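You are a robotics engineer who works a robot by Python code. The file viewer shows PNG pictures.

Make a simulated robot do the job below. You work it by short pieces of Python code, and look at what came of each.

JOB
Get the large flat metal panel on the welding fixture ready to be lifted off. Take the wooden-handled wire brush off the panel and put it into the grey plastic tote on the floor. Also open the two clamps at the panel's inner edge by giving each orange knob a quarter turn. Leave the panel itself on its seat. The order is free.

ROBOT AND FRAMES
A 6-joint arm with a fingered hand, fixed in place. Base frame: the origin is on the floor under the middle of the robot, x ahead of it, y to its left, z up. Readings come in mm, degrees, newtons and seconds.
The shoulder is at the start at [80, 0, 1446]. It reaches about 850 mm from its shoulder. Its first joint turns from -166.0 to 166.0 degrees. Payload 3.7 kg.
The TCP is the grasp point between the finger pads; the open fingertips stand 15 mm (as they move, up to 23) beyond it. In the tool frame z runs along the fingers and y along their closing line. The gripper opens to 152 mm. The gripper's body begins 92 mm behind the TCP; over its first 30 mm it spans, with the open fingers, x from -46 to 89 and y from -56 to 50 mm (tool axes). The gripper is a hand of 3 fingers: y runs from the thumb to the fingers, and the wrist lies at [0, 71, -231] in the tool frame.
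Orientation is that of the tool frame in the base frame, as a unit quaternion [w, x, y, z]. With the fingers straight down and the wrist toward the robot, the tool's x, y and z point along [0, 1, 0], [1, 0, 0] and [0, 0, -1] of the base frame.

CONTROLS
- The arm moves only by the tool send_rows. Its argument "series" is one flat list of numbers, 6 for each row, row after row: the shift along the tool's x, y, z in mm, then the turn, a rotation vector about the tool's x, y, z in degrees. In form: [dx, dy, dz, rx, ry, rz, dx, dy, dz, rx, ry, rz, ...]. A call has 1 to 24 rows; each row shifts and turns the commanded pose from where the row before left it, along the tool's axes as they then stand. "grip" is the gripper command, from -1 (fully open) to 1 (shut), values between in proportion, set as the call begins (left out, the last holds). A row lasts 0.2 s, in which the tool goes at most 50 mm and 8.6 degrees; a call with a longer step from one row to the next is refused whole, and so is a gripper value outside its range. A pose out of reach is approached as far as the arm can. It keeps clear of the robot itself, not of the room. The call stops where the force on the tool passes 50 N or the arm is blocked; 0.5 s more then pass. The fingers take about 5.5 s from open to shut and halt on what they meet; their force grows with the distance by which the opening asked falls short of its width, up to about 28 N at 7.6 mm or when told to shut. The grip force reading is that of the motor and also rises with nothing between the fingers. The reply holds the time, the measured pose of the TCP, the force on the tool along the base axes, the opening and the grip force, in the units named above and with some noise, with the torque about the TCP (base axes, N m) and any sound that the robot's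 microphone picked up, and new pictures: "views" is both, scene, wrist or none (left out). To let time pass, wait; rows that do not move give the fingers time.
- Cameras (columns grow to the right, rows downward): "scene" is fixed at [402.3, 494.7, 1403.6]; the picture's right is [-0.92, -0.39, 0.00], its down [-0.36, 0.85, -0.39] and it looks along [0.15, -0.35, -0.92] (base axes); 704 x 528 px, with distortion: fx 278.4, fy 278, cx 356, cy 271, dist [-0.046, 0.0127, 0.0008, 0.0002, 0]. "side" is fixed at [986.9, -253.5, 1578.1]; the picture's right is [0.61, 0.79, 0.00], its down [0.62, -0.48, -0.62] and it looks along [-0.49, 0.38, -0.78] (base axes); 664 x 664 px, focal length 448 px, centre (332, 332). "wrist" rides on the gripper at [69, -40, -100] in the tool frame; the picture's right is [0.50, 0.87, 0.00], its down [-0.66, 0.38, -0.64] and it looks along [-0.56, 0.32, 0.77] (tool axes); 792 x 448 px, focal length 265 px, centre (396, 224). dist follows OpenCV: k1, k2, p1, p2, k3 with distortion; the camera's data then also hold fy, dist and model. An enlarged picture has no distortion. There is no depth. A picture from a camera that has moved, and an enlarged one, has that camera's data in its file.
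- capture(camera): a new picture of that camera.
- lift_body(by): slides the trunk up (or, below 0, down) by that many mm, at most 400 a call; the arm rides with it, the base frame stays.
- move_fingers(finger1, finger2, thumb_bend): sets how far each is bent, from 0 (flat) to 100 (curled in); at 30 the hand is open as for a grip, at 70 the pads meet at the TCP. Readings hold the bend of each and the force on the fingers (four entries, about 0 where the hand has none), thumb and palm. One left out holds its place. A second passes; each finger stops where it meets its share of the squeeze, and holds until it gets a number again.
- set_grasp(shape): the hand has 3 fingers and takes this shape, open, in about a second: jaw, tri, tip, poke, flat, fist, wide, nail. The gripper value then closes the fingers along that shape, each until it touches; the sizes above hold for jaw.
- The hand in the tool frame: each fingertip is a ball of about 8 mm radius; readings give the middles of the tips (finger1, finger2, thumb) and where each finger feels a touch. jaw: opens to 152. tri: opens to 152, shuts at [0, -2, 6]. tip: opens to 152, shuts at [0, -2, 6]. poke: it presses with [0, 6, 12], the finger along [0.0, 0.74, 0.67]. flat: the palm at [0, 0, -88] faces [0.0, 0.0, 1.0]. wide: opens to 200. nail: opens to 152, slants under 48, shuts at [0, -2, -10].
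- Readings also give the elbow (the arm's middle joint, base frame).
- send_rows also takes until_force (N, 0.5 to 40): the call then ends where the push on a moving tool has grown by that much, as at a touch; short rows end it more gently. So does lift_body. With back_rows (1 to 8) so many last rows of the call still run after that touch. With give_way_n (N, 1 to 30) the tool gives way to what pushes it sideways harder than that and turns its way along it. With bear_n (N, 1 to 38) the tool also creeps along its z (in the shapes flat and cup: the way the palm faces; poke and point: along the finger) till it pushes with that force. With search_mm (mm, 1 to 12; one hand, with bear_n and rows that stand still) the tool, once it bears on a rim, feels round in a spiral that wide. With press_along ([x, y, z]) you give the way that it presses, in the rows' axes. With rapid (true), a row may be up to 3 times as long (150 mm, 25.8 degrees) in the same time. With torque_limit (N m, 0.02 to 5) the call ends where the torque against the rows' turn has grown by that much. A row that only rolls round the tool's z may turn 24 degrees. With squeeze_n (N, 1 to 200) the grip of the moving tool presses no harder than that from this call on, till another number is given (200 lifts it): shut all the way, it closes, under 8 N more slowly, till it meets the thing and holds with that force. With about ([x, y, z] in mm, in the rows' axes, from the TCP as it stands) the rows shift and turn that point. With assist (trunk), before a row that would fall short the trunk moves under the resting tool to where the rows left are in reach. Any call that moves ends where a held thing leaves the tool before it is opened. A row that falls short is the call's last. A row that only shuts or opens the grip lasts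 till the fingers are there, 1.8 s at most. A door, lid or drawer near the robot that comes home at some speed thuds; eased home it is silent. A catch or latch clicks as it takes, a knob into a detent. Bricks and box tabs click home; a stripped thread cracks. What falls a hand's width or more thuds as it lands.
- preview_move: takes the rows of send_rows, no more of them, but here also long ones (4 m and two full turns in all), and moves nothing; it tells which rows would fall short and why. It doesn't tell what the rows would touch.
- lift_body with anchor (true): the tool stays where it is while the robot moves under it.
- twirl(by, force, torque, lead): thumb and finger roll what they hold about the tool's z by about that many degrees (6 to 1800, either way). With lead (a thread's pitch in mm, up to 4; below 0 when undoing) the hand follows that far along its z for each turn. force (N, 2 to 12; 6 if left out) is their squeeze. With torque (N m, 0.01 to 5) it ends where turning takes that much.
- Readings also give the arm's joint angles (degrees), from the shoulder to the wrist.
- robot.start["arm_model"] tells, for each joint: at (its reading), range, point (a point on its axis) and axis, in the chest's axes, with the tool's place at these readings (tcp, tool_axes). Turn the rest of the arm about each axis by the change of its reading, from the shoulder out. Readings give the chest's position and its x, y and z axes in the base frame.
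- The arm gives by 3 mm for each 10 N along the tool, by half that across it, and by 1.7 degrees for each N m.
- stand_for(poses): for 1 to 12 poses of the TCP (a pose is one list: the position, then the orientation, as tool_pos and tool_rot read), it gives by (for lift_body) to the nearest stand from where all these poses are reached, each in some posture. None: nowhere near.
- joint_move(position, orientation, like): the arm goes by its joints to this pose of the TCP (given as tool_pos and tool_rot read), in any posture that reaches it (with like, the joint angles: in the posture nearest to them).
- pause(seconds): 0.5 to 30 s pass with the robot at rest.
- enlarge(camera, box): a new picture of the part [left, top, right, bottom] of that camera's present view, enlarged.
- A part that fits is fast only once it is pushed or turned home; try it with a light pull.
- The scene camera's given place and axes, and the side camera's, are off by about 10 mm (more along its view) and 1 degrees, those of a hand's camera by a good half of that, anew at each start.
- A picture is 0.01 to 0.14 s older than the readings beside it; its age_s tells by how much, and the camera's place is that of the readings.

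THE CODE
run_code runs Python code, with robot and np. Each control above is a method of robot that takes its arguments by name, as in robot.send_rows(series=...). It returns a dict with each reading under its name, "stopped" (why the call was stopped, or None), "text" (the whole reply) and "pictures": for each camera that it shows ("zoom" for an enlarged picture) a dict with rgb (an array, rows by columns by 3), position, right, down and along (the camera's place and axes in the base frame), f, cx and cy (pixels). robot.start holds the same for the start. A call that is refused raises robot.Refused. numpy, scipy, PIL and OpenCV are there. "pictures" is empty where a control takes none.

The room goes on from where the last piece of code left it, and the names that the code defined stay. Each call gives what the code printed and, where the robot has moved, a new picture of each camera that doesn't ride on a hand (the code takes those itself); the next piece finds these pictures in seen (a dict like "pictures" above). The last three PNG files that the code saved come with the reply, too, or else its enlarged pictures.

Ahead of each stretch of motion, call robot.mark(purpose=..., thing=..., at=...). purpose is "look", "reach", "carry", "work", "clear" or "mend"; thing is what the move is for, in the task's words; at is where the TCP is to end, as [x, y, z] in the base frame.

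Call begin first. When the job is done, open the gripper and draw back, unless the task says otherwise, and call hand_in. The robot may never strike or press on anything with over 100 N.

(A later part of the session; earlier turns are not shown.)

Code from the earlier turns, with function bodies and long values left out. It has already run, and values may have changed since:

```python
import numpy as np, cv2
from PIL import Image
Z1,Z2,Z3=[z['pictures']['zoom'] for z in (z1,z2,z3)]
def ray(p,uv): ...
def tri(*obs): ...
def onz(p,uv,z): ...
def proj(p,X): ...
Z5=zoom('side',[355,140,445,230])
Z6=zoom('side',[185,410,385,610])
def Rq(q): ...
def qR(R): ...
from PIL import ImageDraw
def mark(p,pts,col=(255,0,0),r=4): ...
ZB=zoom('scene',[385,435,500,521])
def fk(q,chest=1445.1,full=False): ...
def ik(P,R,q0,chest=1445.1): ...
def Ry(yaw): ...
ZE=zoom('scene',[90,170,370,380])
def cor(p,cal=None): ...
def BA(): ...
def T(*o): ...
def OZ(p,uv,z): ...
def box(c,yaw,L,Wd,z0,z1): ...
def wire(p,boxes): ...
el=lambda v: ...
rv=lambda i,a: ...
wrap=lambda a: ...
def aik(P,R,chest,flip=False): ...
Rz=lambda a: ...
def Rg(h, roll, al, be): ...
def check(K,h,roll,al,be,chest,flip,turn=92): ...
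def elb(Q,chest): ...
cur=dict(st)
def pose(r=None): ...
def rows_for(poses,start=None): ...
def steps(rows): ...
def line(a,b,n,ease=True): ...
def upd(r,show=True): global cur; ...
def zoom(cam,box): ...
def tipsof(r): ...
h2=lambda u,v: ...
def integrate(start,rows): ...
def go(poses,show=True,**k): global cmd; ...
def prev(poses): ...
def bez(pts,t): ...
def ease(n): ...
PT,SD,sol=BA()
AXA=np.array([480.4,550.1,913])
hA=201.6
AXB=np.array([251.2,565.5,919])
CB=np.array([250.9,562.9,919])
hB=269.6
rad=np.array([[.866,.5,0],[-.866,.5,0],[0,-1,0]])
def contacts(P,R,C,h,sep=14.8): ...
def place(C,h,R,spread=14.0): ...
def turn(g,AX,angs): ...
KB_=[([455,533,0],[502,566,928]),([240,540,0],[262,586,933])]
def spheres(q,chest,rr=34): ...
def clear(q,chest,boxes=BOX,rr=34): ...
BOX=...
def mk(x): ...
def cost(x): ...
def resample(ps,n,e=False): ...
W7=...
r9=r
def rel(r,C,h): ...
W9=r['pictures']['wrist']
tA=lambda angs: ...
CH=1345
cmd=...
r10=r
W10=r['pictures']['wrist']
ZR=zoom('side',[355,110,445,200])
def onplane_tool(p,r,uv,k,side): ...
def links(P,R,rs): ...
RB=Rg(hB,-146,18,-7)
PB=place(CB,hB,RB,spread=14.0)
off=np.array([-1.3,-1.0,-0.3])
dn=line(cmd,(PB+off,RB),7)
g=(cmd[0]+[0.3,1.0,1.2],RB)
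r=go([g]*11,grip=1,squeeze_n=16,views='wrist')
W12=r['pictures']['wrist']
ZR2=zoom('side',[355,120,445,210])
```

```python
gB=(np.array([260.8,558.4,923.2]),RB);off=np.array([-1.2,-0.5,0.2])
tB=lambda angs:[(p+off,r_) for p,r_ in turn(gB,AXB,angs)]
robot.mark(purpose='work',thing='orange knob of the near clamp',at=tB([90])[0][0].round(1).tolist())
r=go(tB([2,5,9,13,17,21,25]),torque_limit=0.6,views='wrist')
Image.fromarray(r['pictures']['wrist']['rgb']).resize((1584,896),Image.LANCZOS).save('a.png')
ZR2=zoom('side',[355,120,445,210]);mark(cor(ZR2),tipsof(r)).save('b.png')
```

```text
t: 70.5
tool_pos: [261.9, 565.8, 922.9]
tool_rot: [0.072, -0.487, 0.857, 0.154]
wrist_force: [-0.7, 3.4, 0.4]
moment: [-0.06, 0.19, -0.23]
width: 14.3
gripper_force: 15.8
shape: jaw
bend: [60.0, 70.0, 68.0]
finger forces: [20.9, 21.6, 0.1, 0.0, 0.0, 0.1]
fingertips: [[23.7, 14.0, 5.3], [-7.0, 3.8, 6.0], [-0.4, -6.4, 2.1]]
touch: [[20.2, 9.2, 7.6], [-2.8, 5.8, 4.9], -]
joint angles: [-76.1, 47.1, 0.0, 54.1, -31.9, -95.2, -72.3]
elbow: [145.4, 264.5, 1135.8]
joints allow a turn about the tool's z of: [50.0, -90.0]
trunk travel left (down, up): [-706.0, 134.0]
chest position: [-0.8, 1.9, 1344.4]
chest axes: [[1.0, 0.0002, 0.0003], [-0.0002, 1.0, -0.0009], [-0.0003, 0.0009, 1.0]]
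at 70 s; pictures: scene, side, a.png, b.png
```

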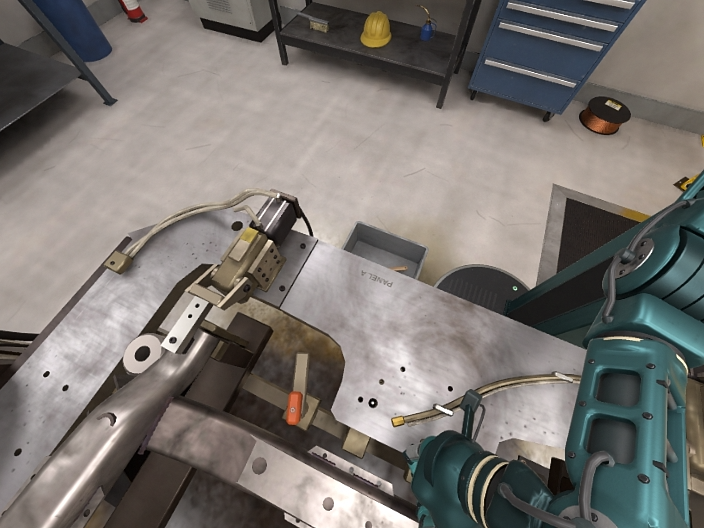

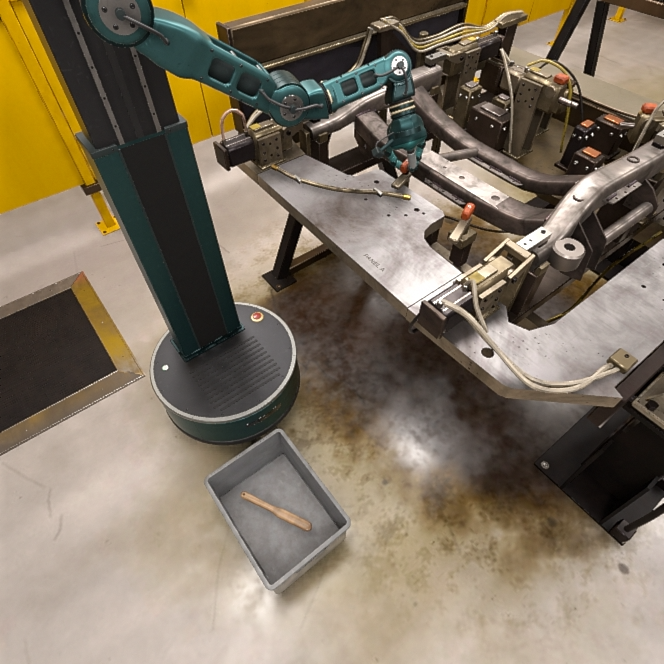

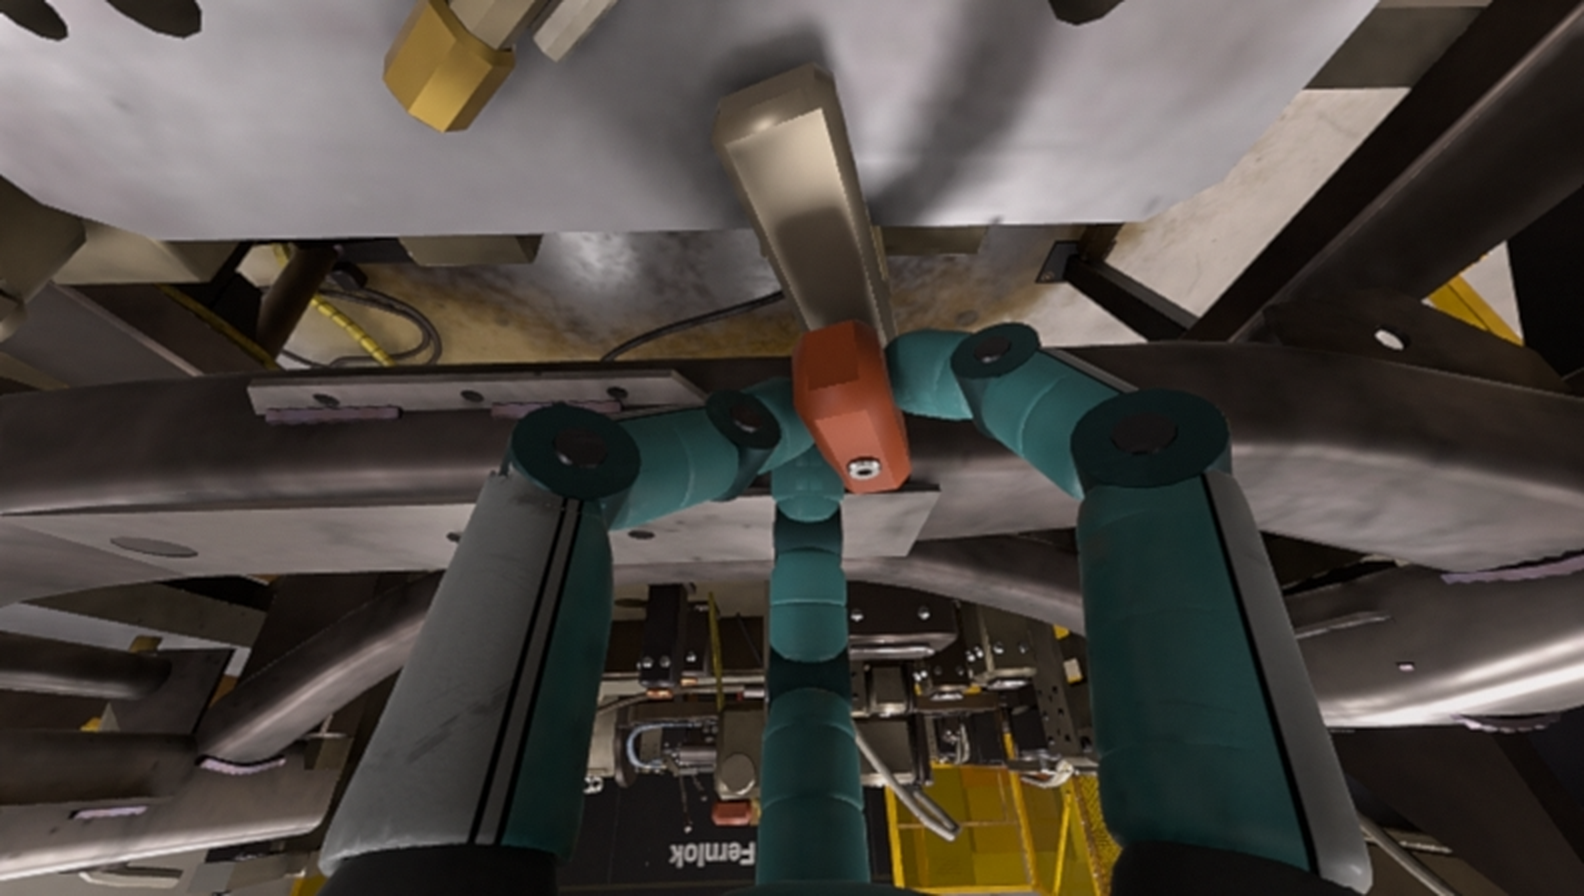

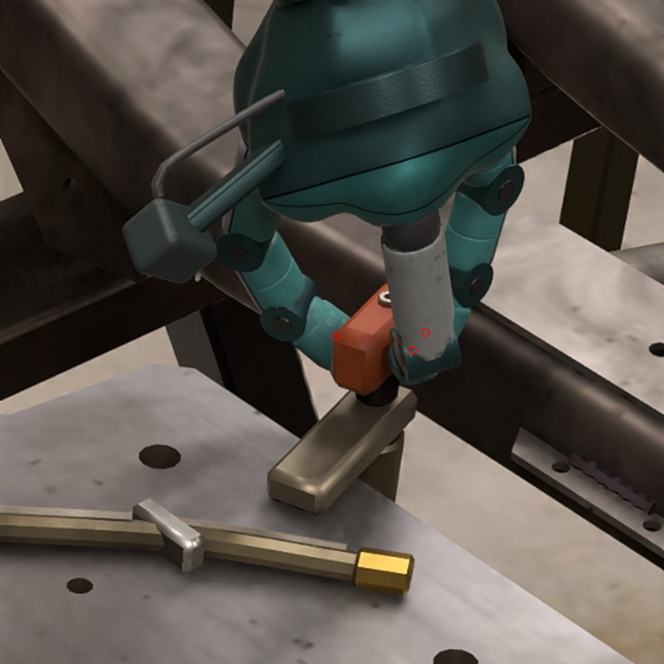

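```python
W13=r['pictures']['wrist'];W13['cam']='wrist'
def headB(p,uvs,z=892):
    m=np.mean([OZ(p,uv,z) for uv in uvs],0);return np.degrees(np.arctan2(m[1]-AXB[1],m[0]-AXB[0]))%360
h0=headB(W12,[h2(697,168),h2(786,124)]);h1=headB(W13,[h2(724,147),h2(822,109)]);print(h0,h1,h1-h0)
end=float(np.clip(90.5+25-(h1-h0),91,98));print(end)
angs=25+(end-25)*ease(15)
print(links(*turn(gB,AXB,[end])[0],[27,8,7]).round())
if prev(tB(angs)):
    r=go(tB(angs),torque_limit=0.5,views='wrist');r14=r
    print('hand turned',np.degrees((pose(r)[1]*RB.inv()).as_rotvec()))
    W14=r['pictures']['wrist'];W14['cam']='wrist'
    Image.fromarray(W14['rgb']).resize((1584,896),Image.LANCZOS).save('a.png')
    ZR2=zoom('side',[355,120,445,210]);mark(cor(ZR2),tipsof(r)).save('b.png')
```

```text
269.66097567554857 288.87017697529456 19.209201299745985
96.29079870025402
[[40. 56. 69. 81.]
 [14. 20. 32. 45.]
 [11.  1.  9. 19.]]
(15, np.float64(1.3), np.float64(6.17)) every row is in reach
fingertips at the last pose, as now bent (base frame): [[260.0, 550.0, 914.0], [248.0, 579.0, 920.0], [261.0, 580.0, 920.0]]
t: 74.0
tool_pos: [253.4, 577.9, 922.5]
tool_rot: [0.031, 0.896, -0.412, -0.165]
wrist_force: [-4.2, 0.7, 0.1]
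moment: [-0.15, 0.08, -0.35]
width: 14.8
gripper_force: 16.3
shape: jaw
bend: [60.0, 70.0, 68.0]
finger forces: [21.5, 19.9, 0.0, 0.0, 9.7, 0.0]
fingertips: [[23.7, 14.0, 5.3], [-7.0, 3.8, 6.0], [-0.4, -6.4, 2.1]]
touch: [[19.4, 9.7, 5.9], [-3.0, 6.5, 4.9], [1.8, -1.2, 3.2]]
joint angles: [-68.9, 50.0, 0.0, 48.1, -2.0, -65.9, -145.9]
elbow: [181.1, 265.2, 1153.6]
joints allow a turn about the tool's z of: [30.0, -20.0]
trunk travel left (down, up): [-706.0, 134.0]
chest position: [-0.7, -1.4, 1344.3]
chest axes: [[1.0, 0.0, 0.0009], [0.0, 1.0, -0.0003], [-0.0009, 0.0003, 1.0]]
heard: click
hand turned [-0.12116128  0.35873727 95.95811831]
at 74 s; pictures: scene, side, a.png, b.png
```

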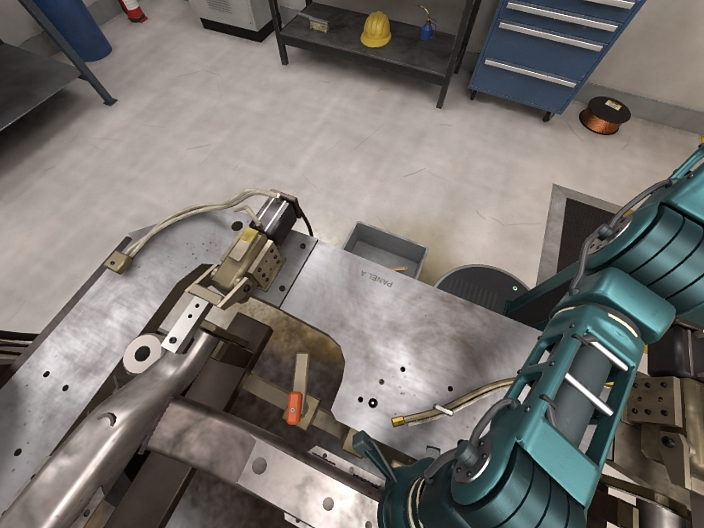

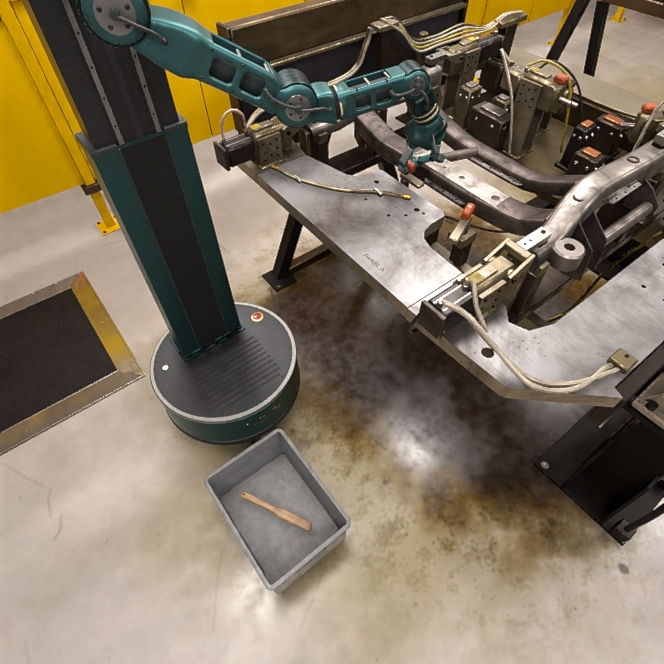

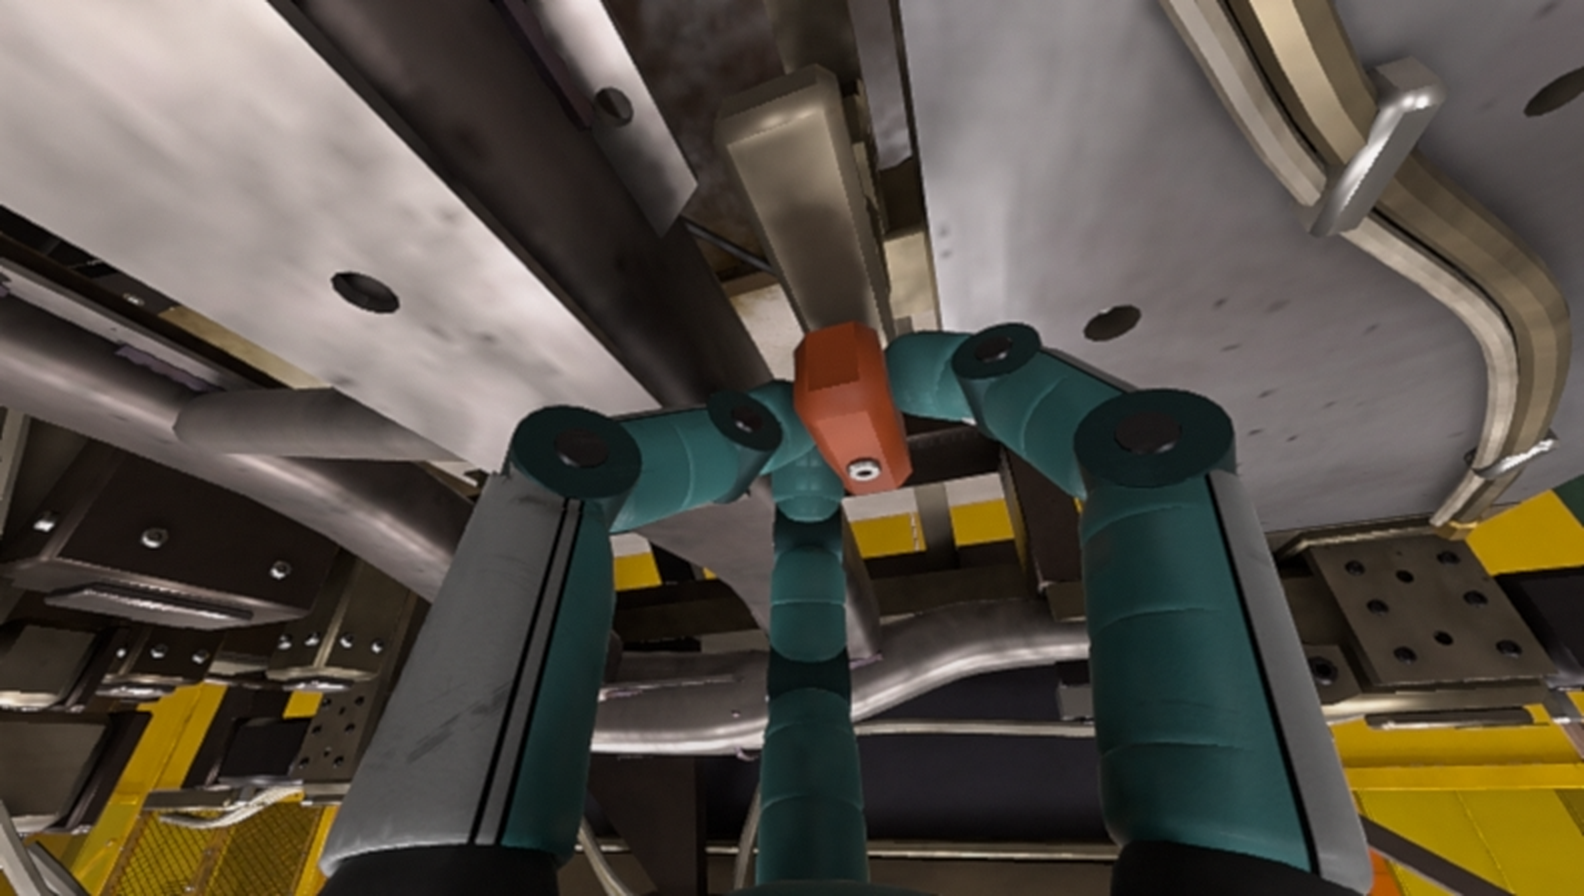

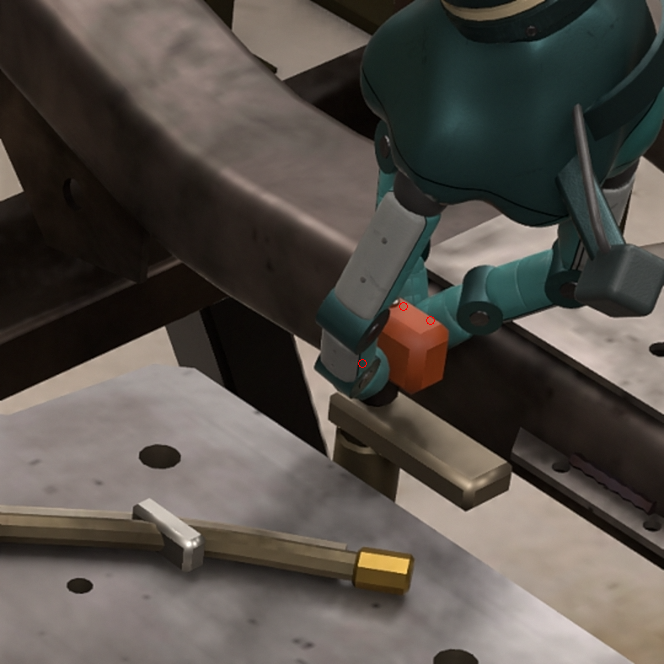

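```python
print('B turned',(headB(W14,[h2(725,148),h2(823,110)])-h0)%360)
Pend=np.array([290,420,1050.])
robot.mark(purpose='clear',thing='orange knob of the near clamp',at=Pend.tolist())
r=upd(robot.move_fingers(finger1=54,finger2=64,thumb_bend=66))
CB2=AXB+Rz(90).apply(CB-AXB);print(rel(r,CB2,hB+90),cmd[0])
W15=robot.capture(camera='wrist')['pictures']['wrist'];Image.fromarray(W15['rgb']).resize((1584,896),Image.LANCZOS).save('a.png')
```

```text
B turned 90.3888034426937
t: 75.3
tool_pos: [257.6, 577.2, 924.1]
tool_rot: [0.028, 0.898, -0.408, -0.164]
wrist_force: [-0.2, 0.2, 0.4]
mean force: [-1.16, 0.24, -0.25]
moment: [-0.01, -0.01, 0.03]
width: 32.4
gripper_force: 0.0
shape: fingers
bend: [54.0, 64.0, 66.0]
finger forces: [0.1, 0.1, 0.0, 0.1, 0.0, 0.0]
fingertips: [[34.0, 19.1, 6.3], [-18.1, 9.8, 5.7], [0.1, -14.0, 5.0]]
joint angles: [-68.7, 50.0, 0.0, 48.3, -1.8, -65.6, -146.6]
elbow: [185.3, 265.9, 1153.7]
trunk travel left (down, up): [-706.0, 134.0]
chest position: [0.2, 0.3, 1345.5]
chest axes: [[1.0, 0.0, 0.0], [0.0, 1.0, -0.0001], [0.0, 0.0001, 1.0]]
[[  9.  -25.3  -6.6]
 [-16.3  19.3   6.4]
 [ 12.2  21.7  -2.2]] [256.00533082 575.3201745  923.4       ]
at 75 s; pictures: scene, side, a.png
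```

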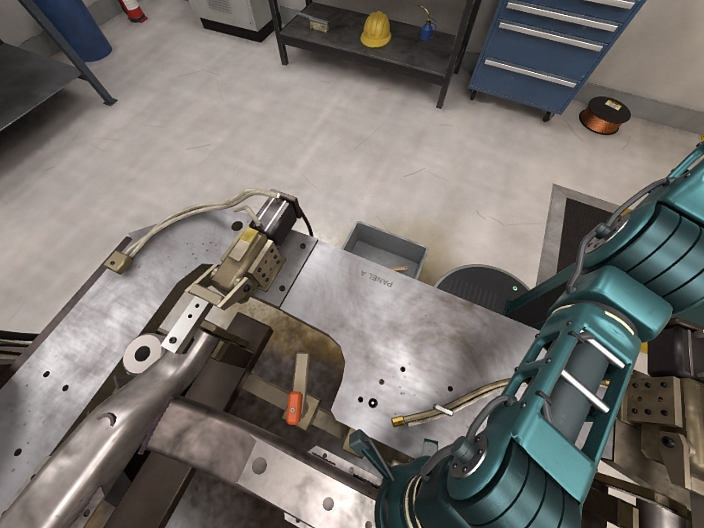

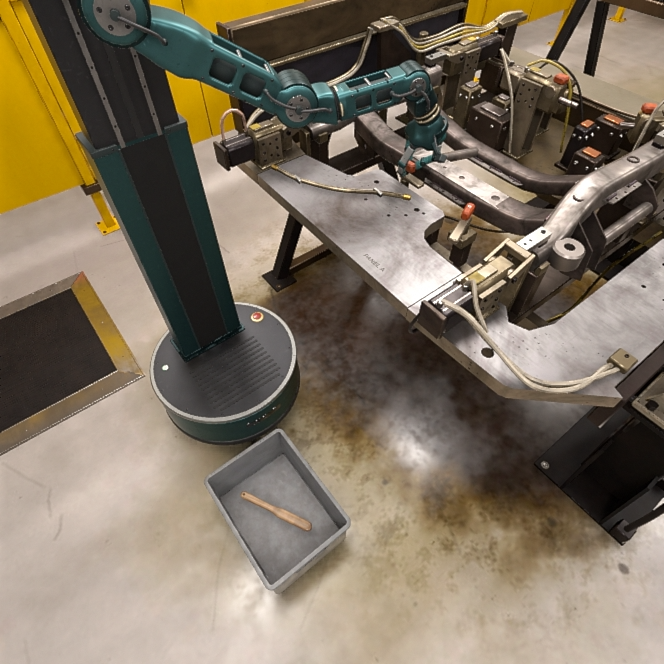

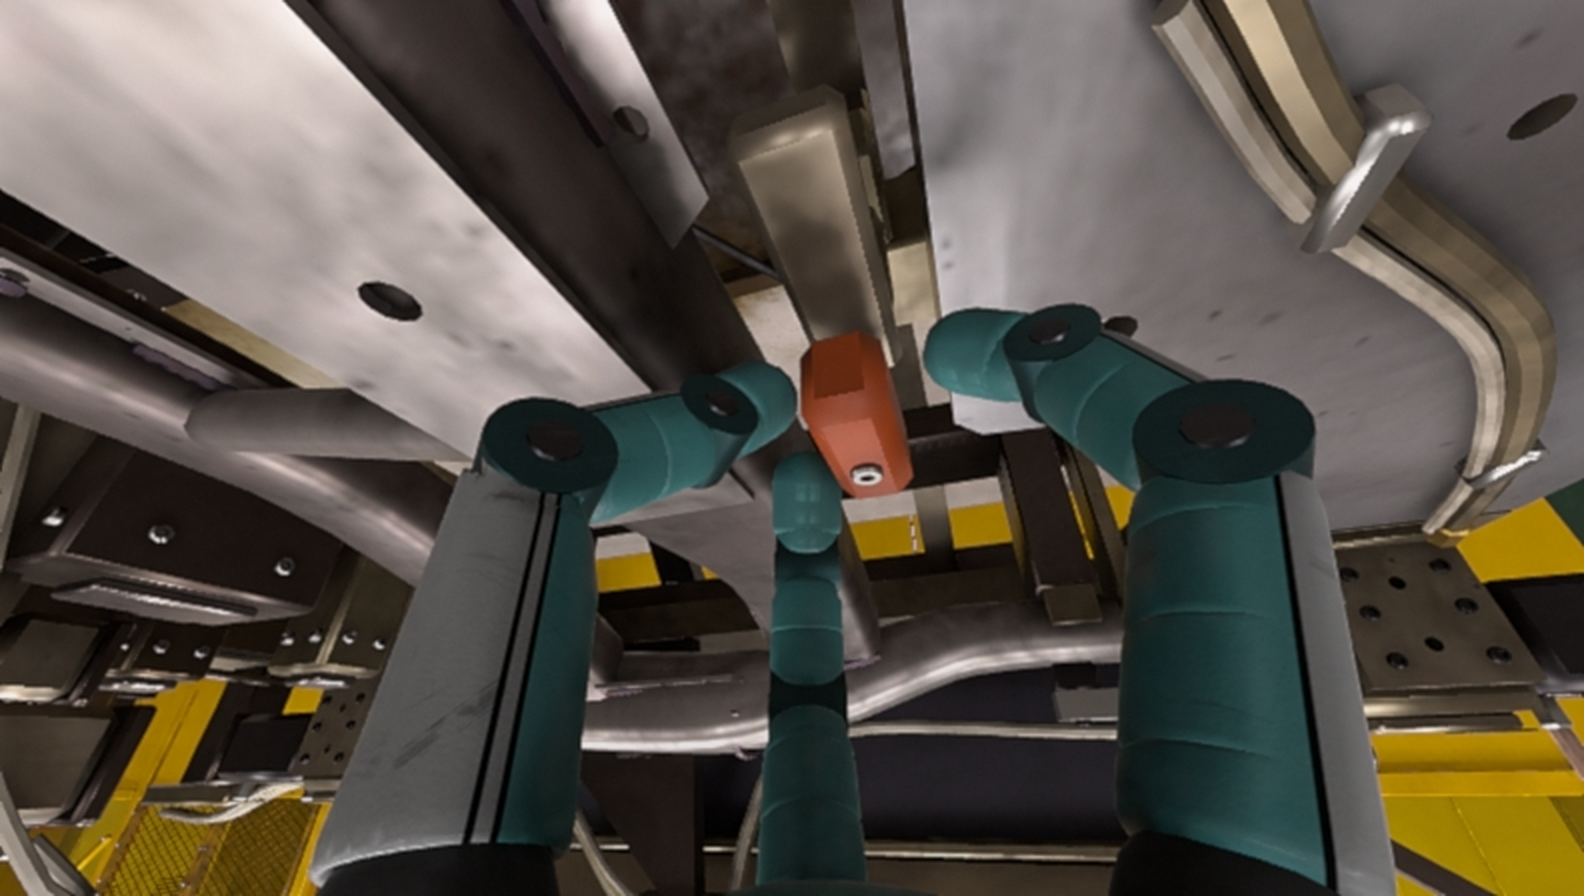

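```python
up=line(cmd,(cmd[0]+[0,0,45],cmd[1]),4)
qa,_=aik(*up[-1],CH);qb=np.array([-18,41,0,90,-2,-100,-147.]);qm=np.array([-64,47,0,80,-2,-95,-147.])
back=resample([fk(bez([qa,qm,qb],t),CH) for t in np.linspace(0,1,80)],20,True)
for p,r_ in back[1::3]:
    q,d=aik(p,r_,CH);print(p.round(),clear(q,CH,BOX+KB_,rr=84).min().round())
if prev(up+back):
    robot.mark(purpose='clear',thing='orange knob of the near clamp',at=back[-1][0].round(1).tolist())
    r=go(up,show=False)
    if not r['stopped']: r=go(back,grip=-1)
ZV=zoom('scene',[260,360,480,525]);ZW=zoom('side',[290,130,500,290]);ZX=zoom('side',[185,410,385,610])
Image.fromarray(np.hstack([Z1['rgb'],ZV['rgb']])).save('a.png');Image.fromarray(np.hstack([Z2['rgb'],ZW['rgb']])).save('b.png');Image.fromarray(np.hstack([Z6['rgb'],ZX['rgb']])).save('c.png')
```

```text
rows needed 10.0
[273. 561. 986.] 35.0
[ 325.  521. 1007.] 63.0
[ 392.  464. 1019.] 68.0
[ 457.  393. 1024.] 87.0
[ 509.  316. 1025.] 32.0
[ 543.  248. 1025.] -2.0
[ 560.  202. 1023.] 16.0
(24, np.float64(32.5), np.float64(3.43)) every row is in reach
fingertips at the last pose, as now bent (base frame): [[534.0, 176.0, 1013.0], [554.0, 223.0, 1024.0], [573.0, 202.0, 1016.0]]
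t: 81.0
tool_pos: [559.3, 203.2, 1022.2]
tool_rot: [0.033, -0.63, 0.758, 0.166]
wrist_force: [-1.3, 0.0, 0.6]
moment: [0.01, 0.01, -0.02]
width: 151.5
gripper_force: 0.1
shape: jaw
bend: [30.0, 30.0, 30.0]
finger forces: [0.0, 0.0, 0.0, 0.0, 0.0, 0.0]
fingertips: [[73.2, 41.7, 6.0], [-72.5, 42.5, 5.5], [0.0, -84.1, 6.2]]
joint angles: [-18.0, 41.0, 0.0, 89.9, -1.9, -99.9, -147.0]
elbow: [318.8, 78.8, 1110.9]
joints allow a turn about the tool's z of: [40.0, -30.0]
trunk travel left (down, up): [-706.0, 134.0]
chest position: [0.2, 0.1, 1345.5]
chest axes: [[1.0, 0.0, 0.0], [0.0, 1.0, 0.0], [0.0, 0.0, 1.0]]
at 81 s; pictures: scene, side, a.png, b.png, c.png
```

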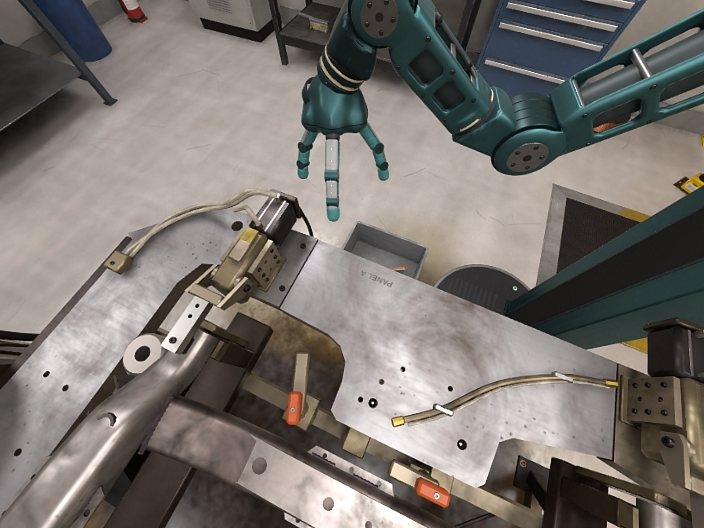

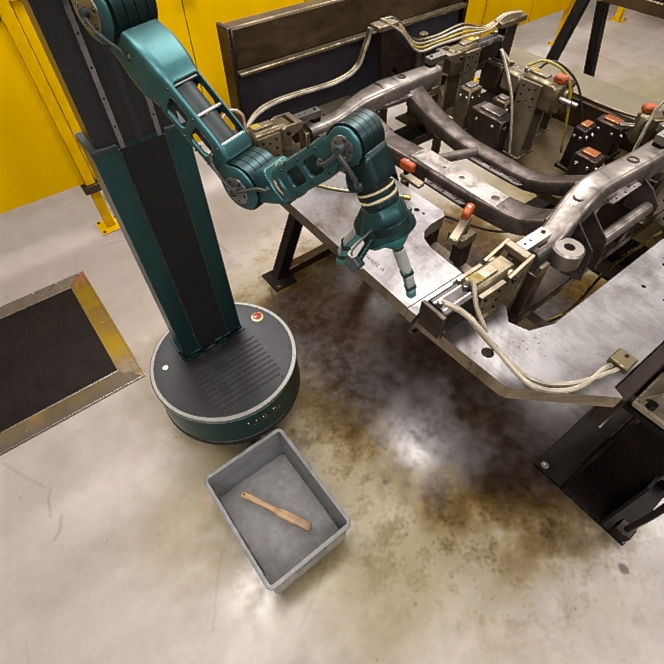

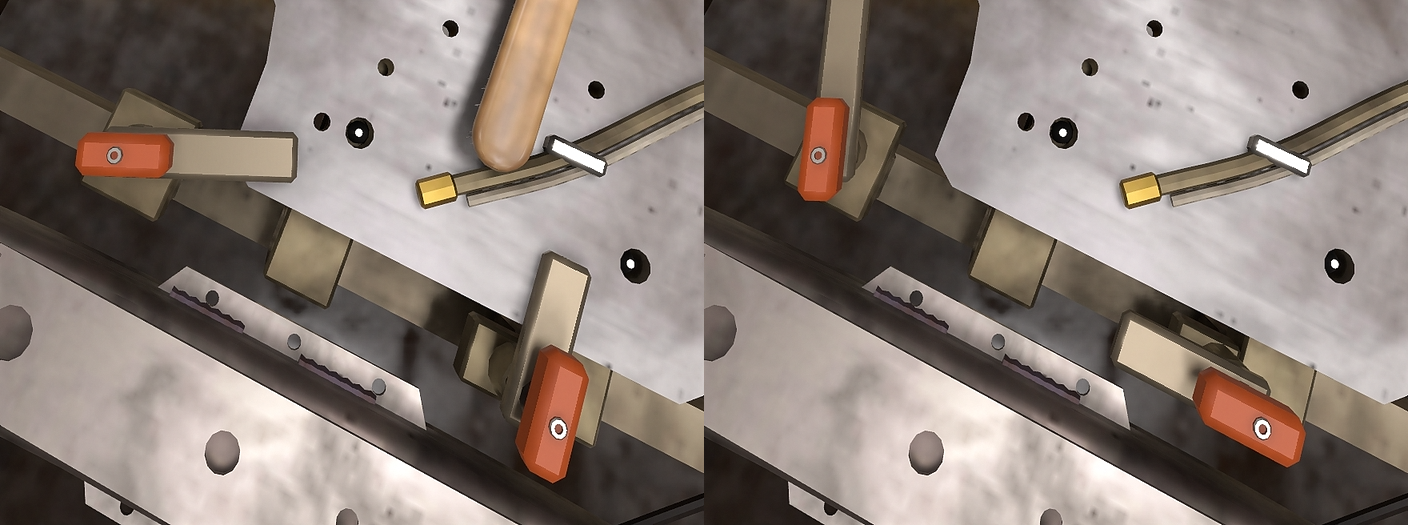

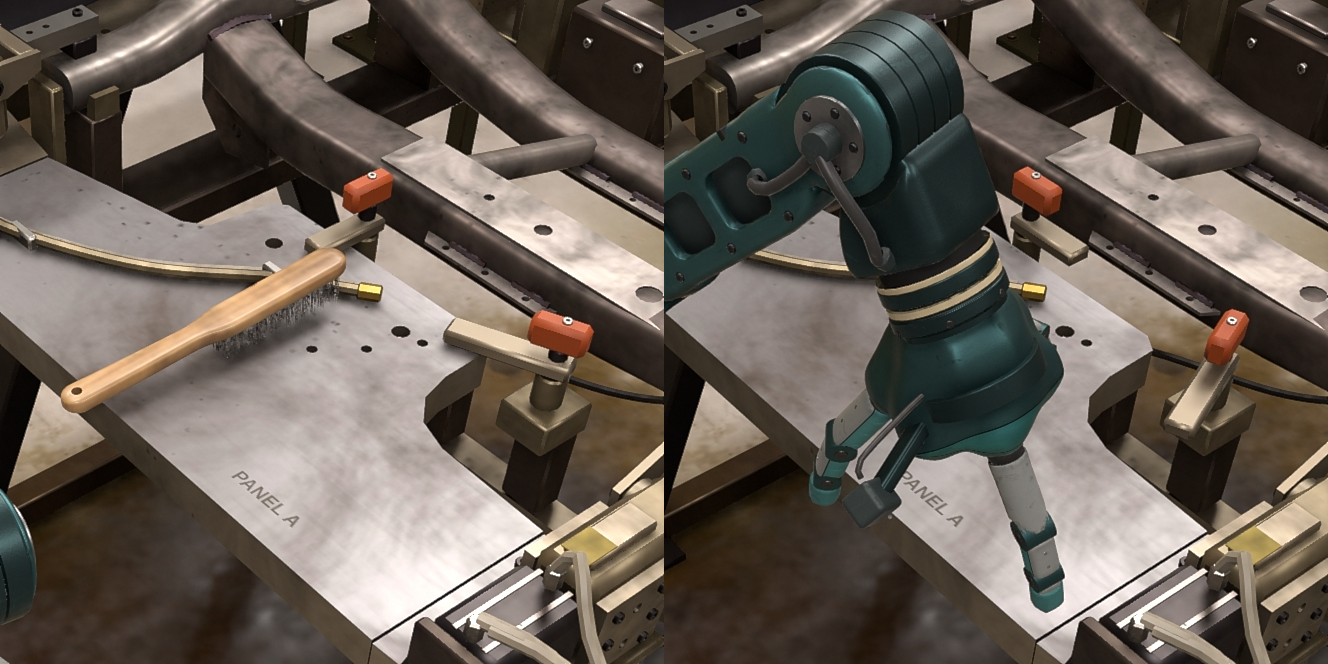

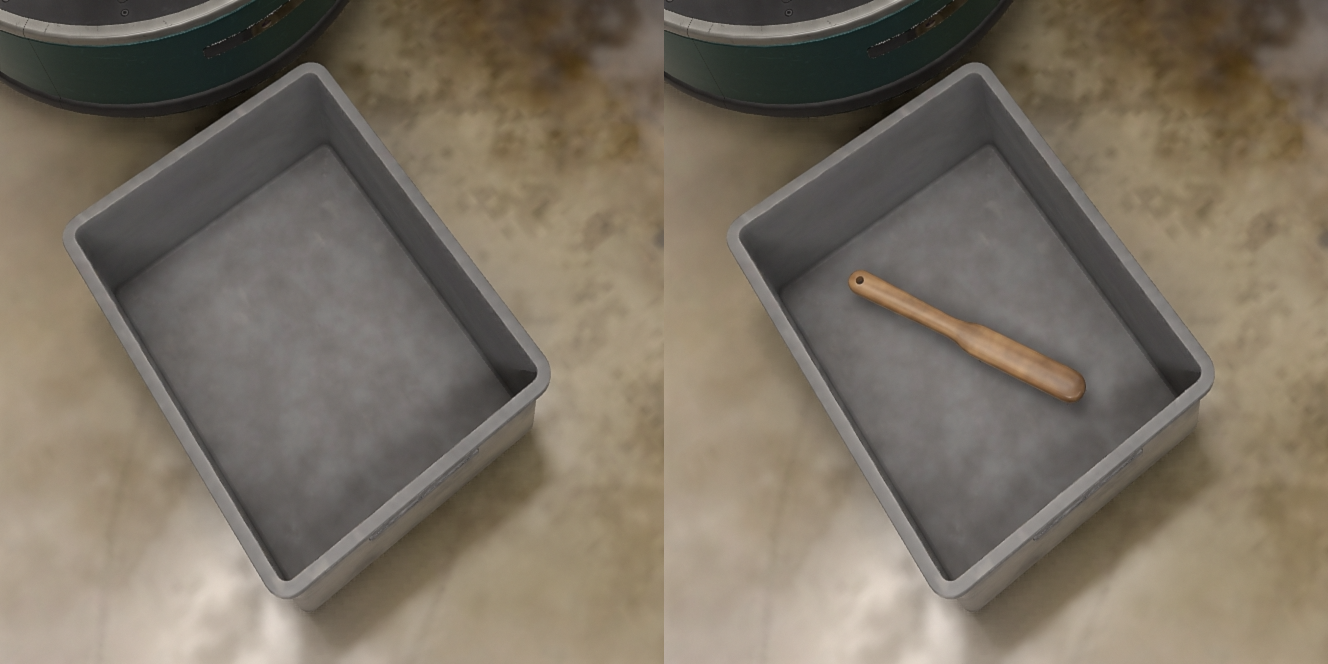

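```python
ZY=zoom('scene',[90,170,370,380]);Image.fromarray(np.hstack([ZE['rgb'],ZY['rgb']])).save('a.png')
print('B',(headB(ZV,[(1134-704,316),(1116-704,343)])-h0)%360)
t_=OZ(ZW,(1178-664,424),891.6);print('A',np.degrees(np.arctan2(t_[1]-AXA[1],t_[0]-AXA[0]))%360-hA)
print(np.round(tipsof(cur)))
real=[([645,218,880],[705,390,970]),([635,390,880],[710,470,985])]
print('min gap to measured clamp',min(clear(aik(p,r_,CH)[0],CH,real,rr=84).min() for p,r_ in back))
```

```text
B 86.16111086117957
A 89.77852549879972
[[ 503.  142. 1006.]
 [ 532.  280. 1045.]
 [ 640.  192.  999.]]
min gap to measured clamp 26.202674791537085
at 81 s; pictures: a.png
```

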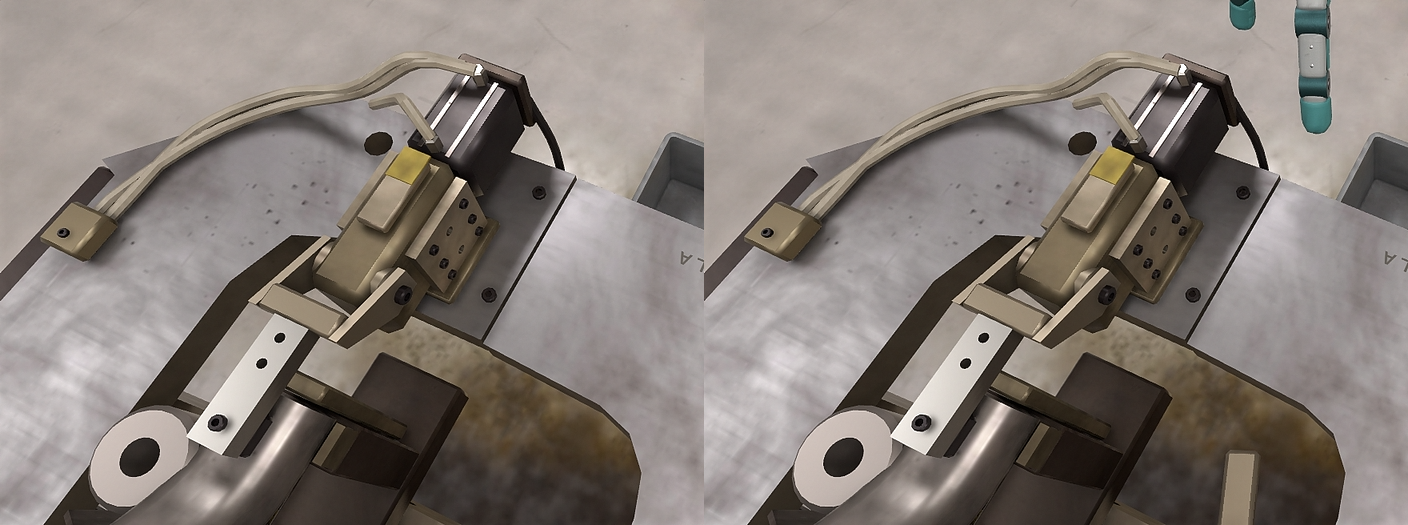

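```python
ZB2=zoom('scene',[385,435,500,521]);Z52=zoom('side',[355,140,445,230])
def outline(p,h):
    im=Image.fromarray(p['rgb'].copy());d=ImageDraw.Draw(im);c=cor(p)
    for z,u0,u1,w in ((931,-15.6,20.8,5.2),(892,20,59.5,8.2)):
        q=[tuple(proj(c,Rz(h).apply([u,v,0])+[AXB[0],AXB[1],z])) for u,v in ((u0,-w),(u1,-w),(u1,w),(u0,w))];d.line(q,fill=(0,255,0))
    return np.array(im)
Image.fromarray(np.hstack([outline(ZB,hB),outline(ZB2,hB+90)])).save('a.png')
Image.fromarray(np.hstack([outline(Z5,hB),outline(Z52,hB+90)])).save('b.png')
```

```text
at 81 s; pictures: a.png, b.png
```

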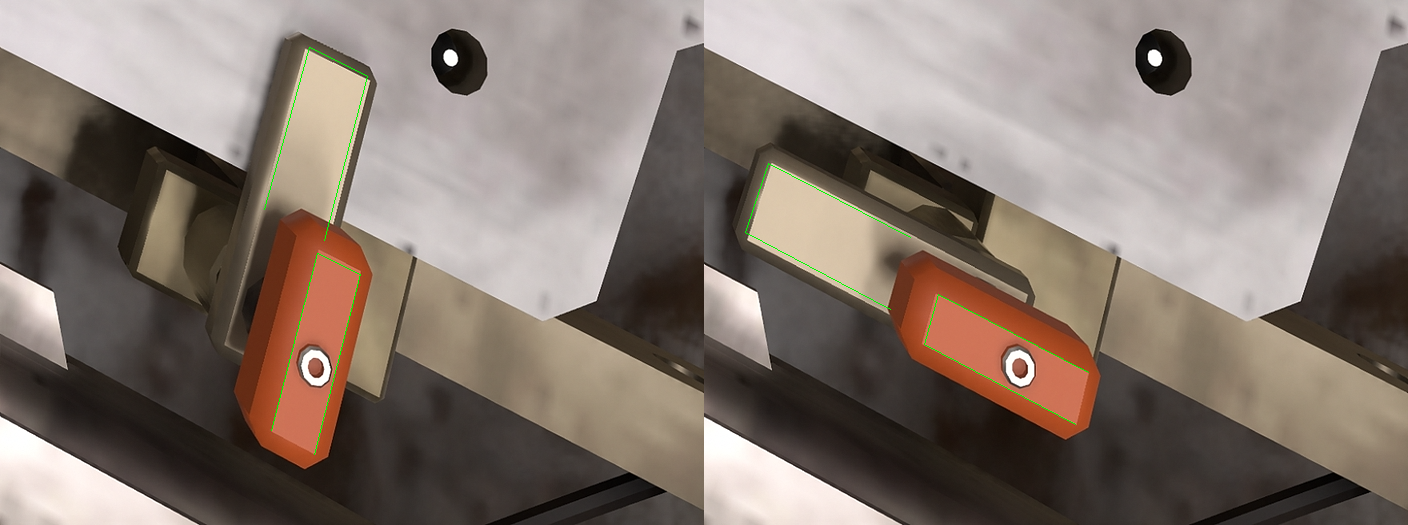

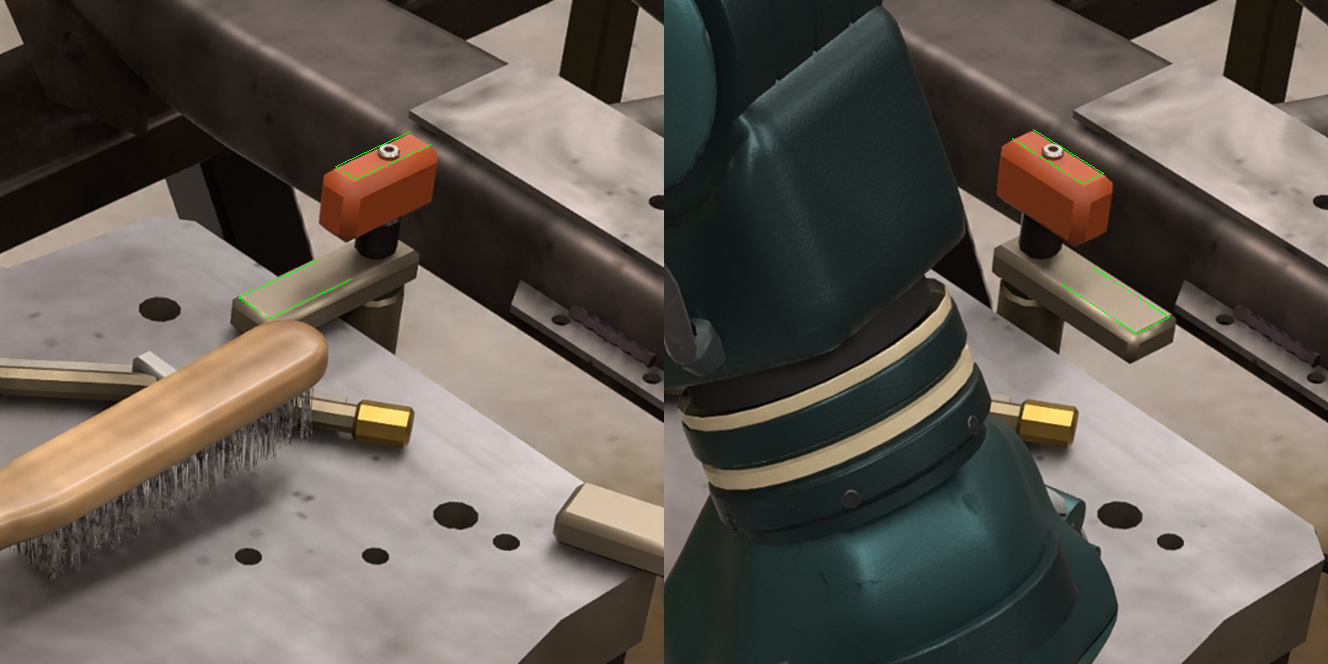

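Request:
hand_in()

```text
Handed in.
```

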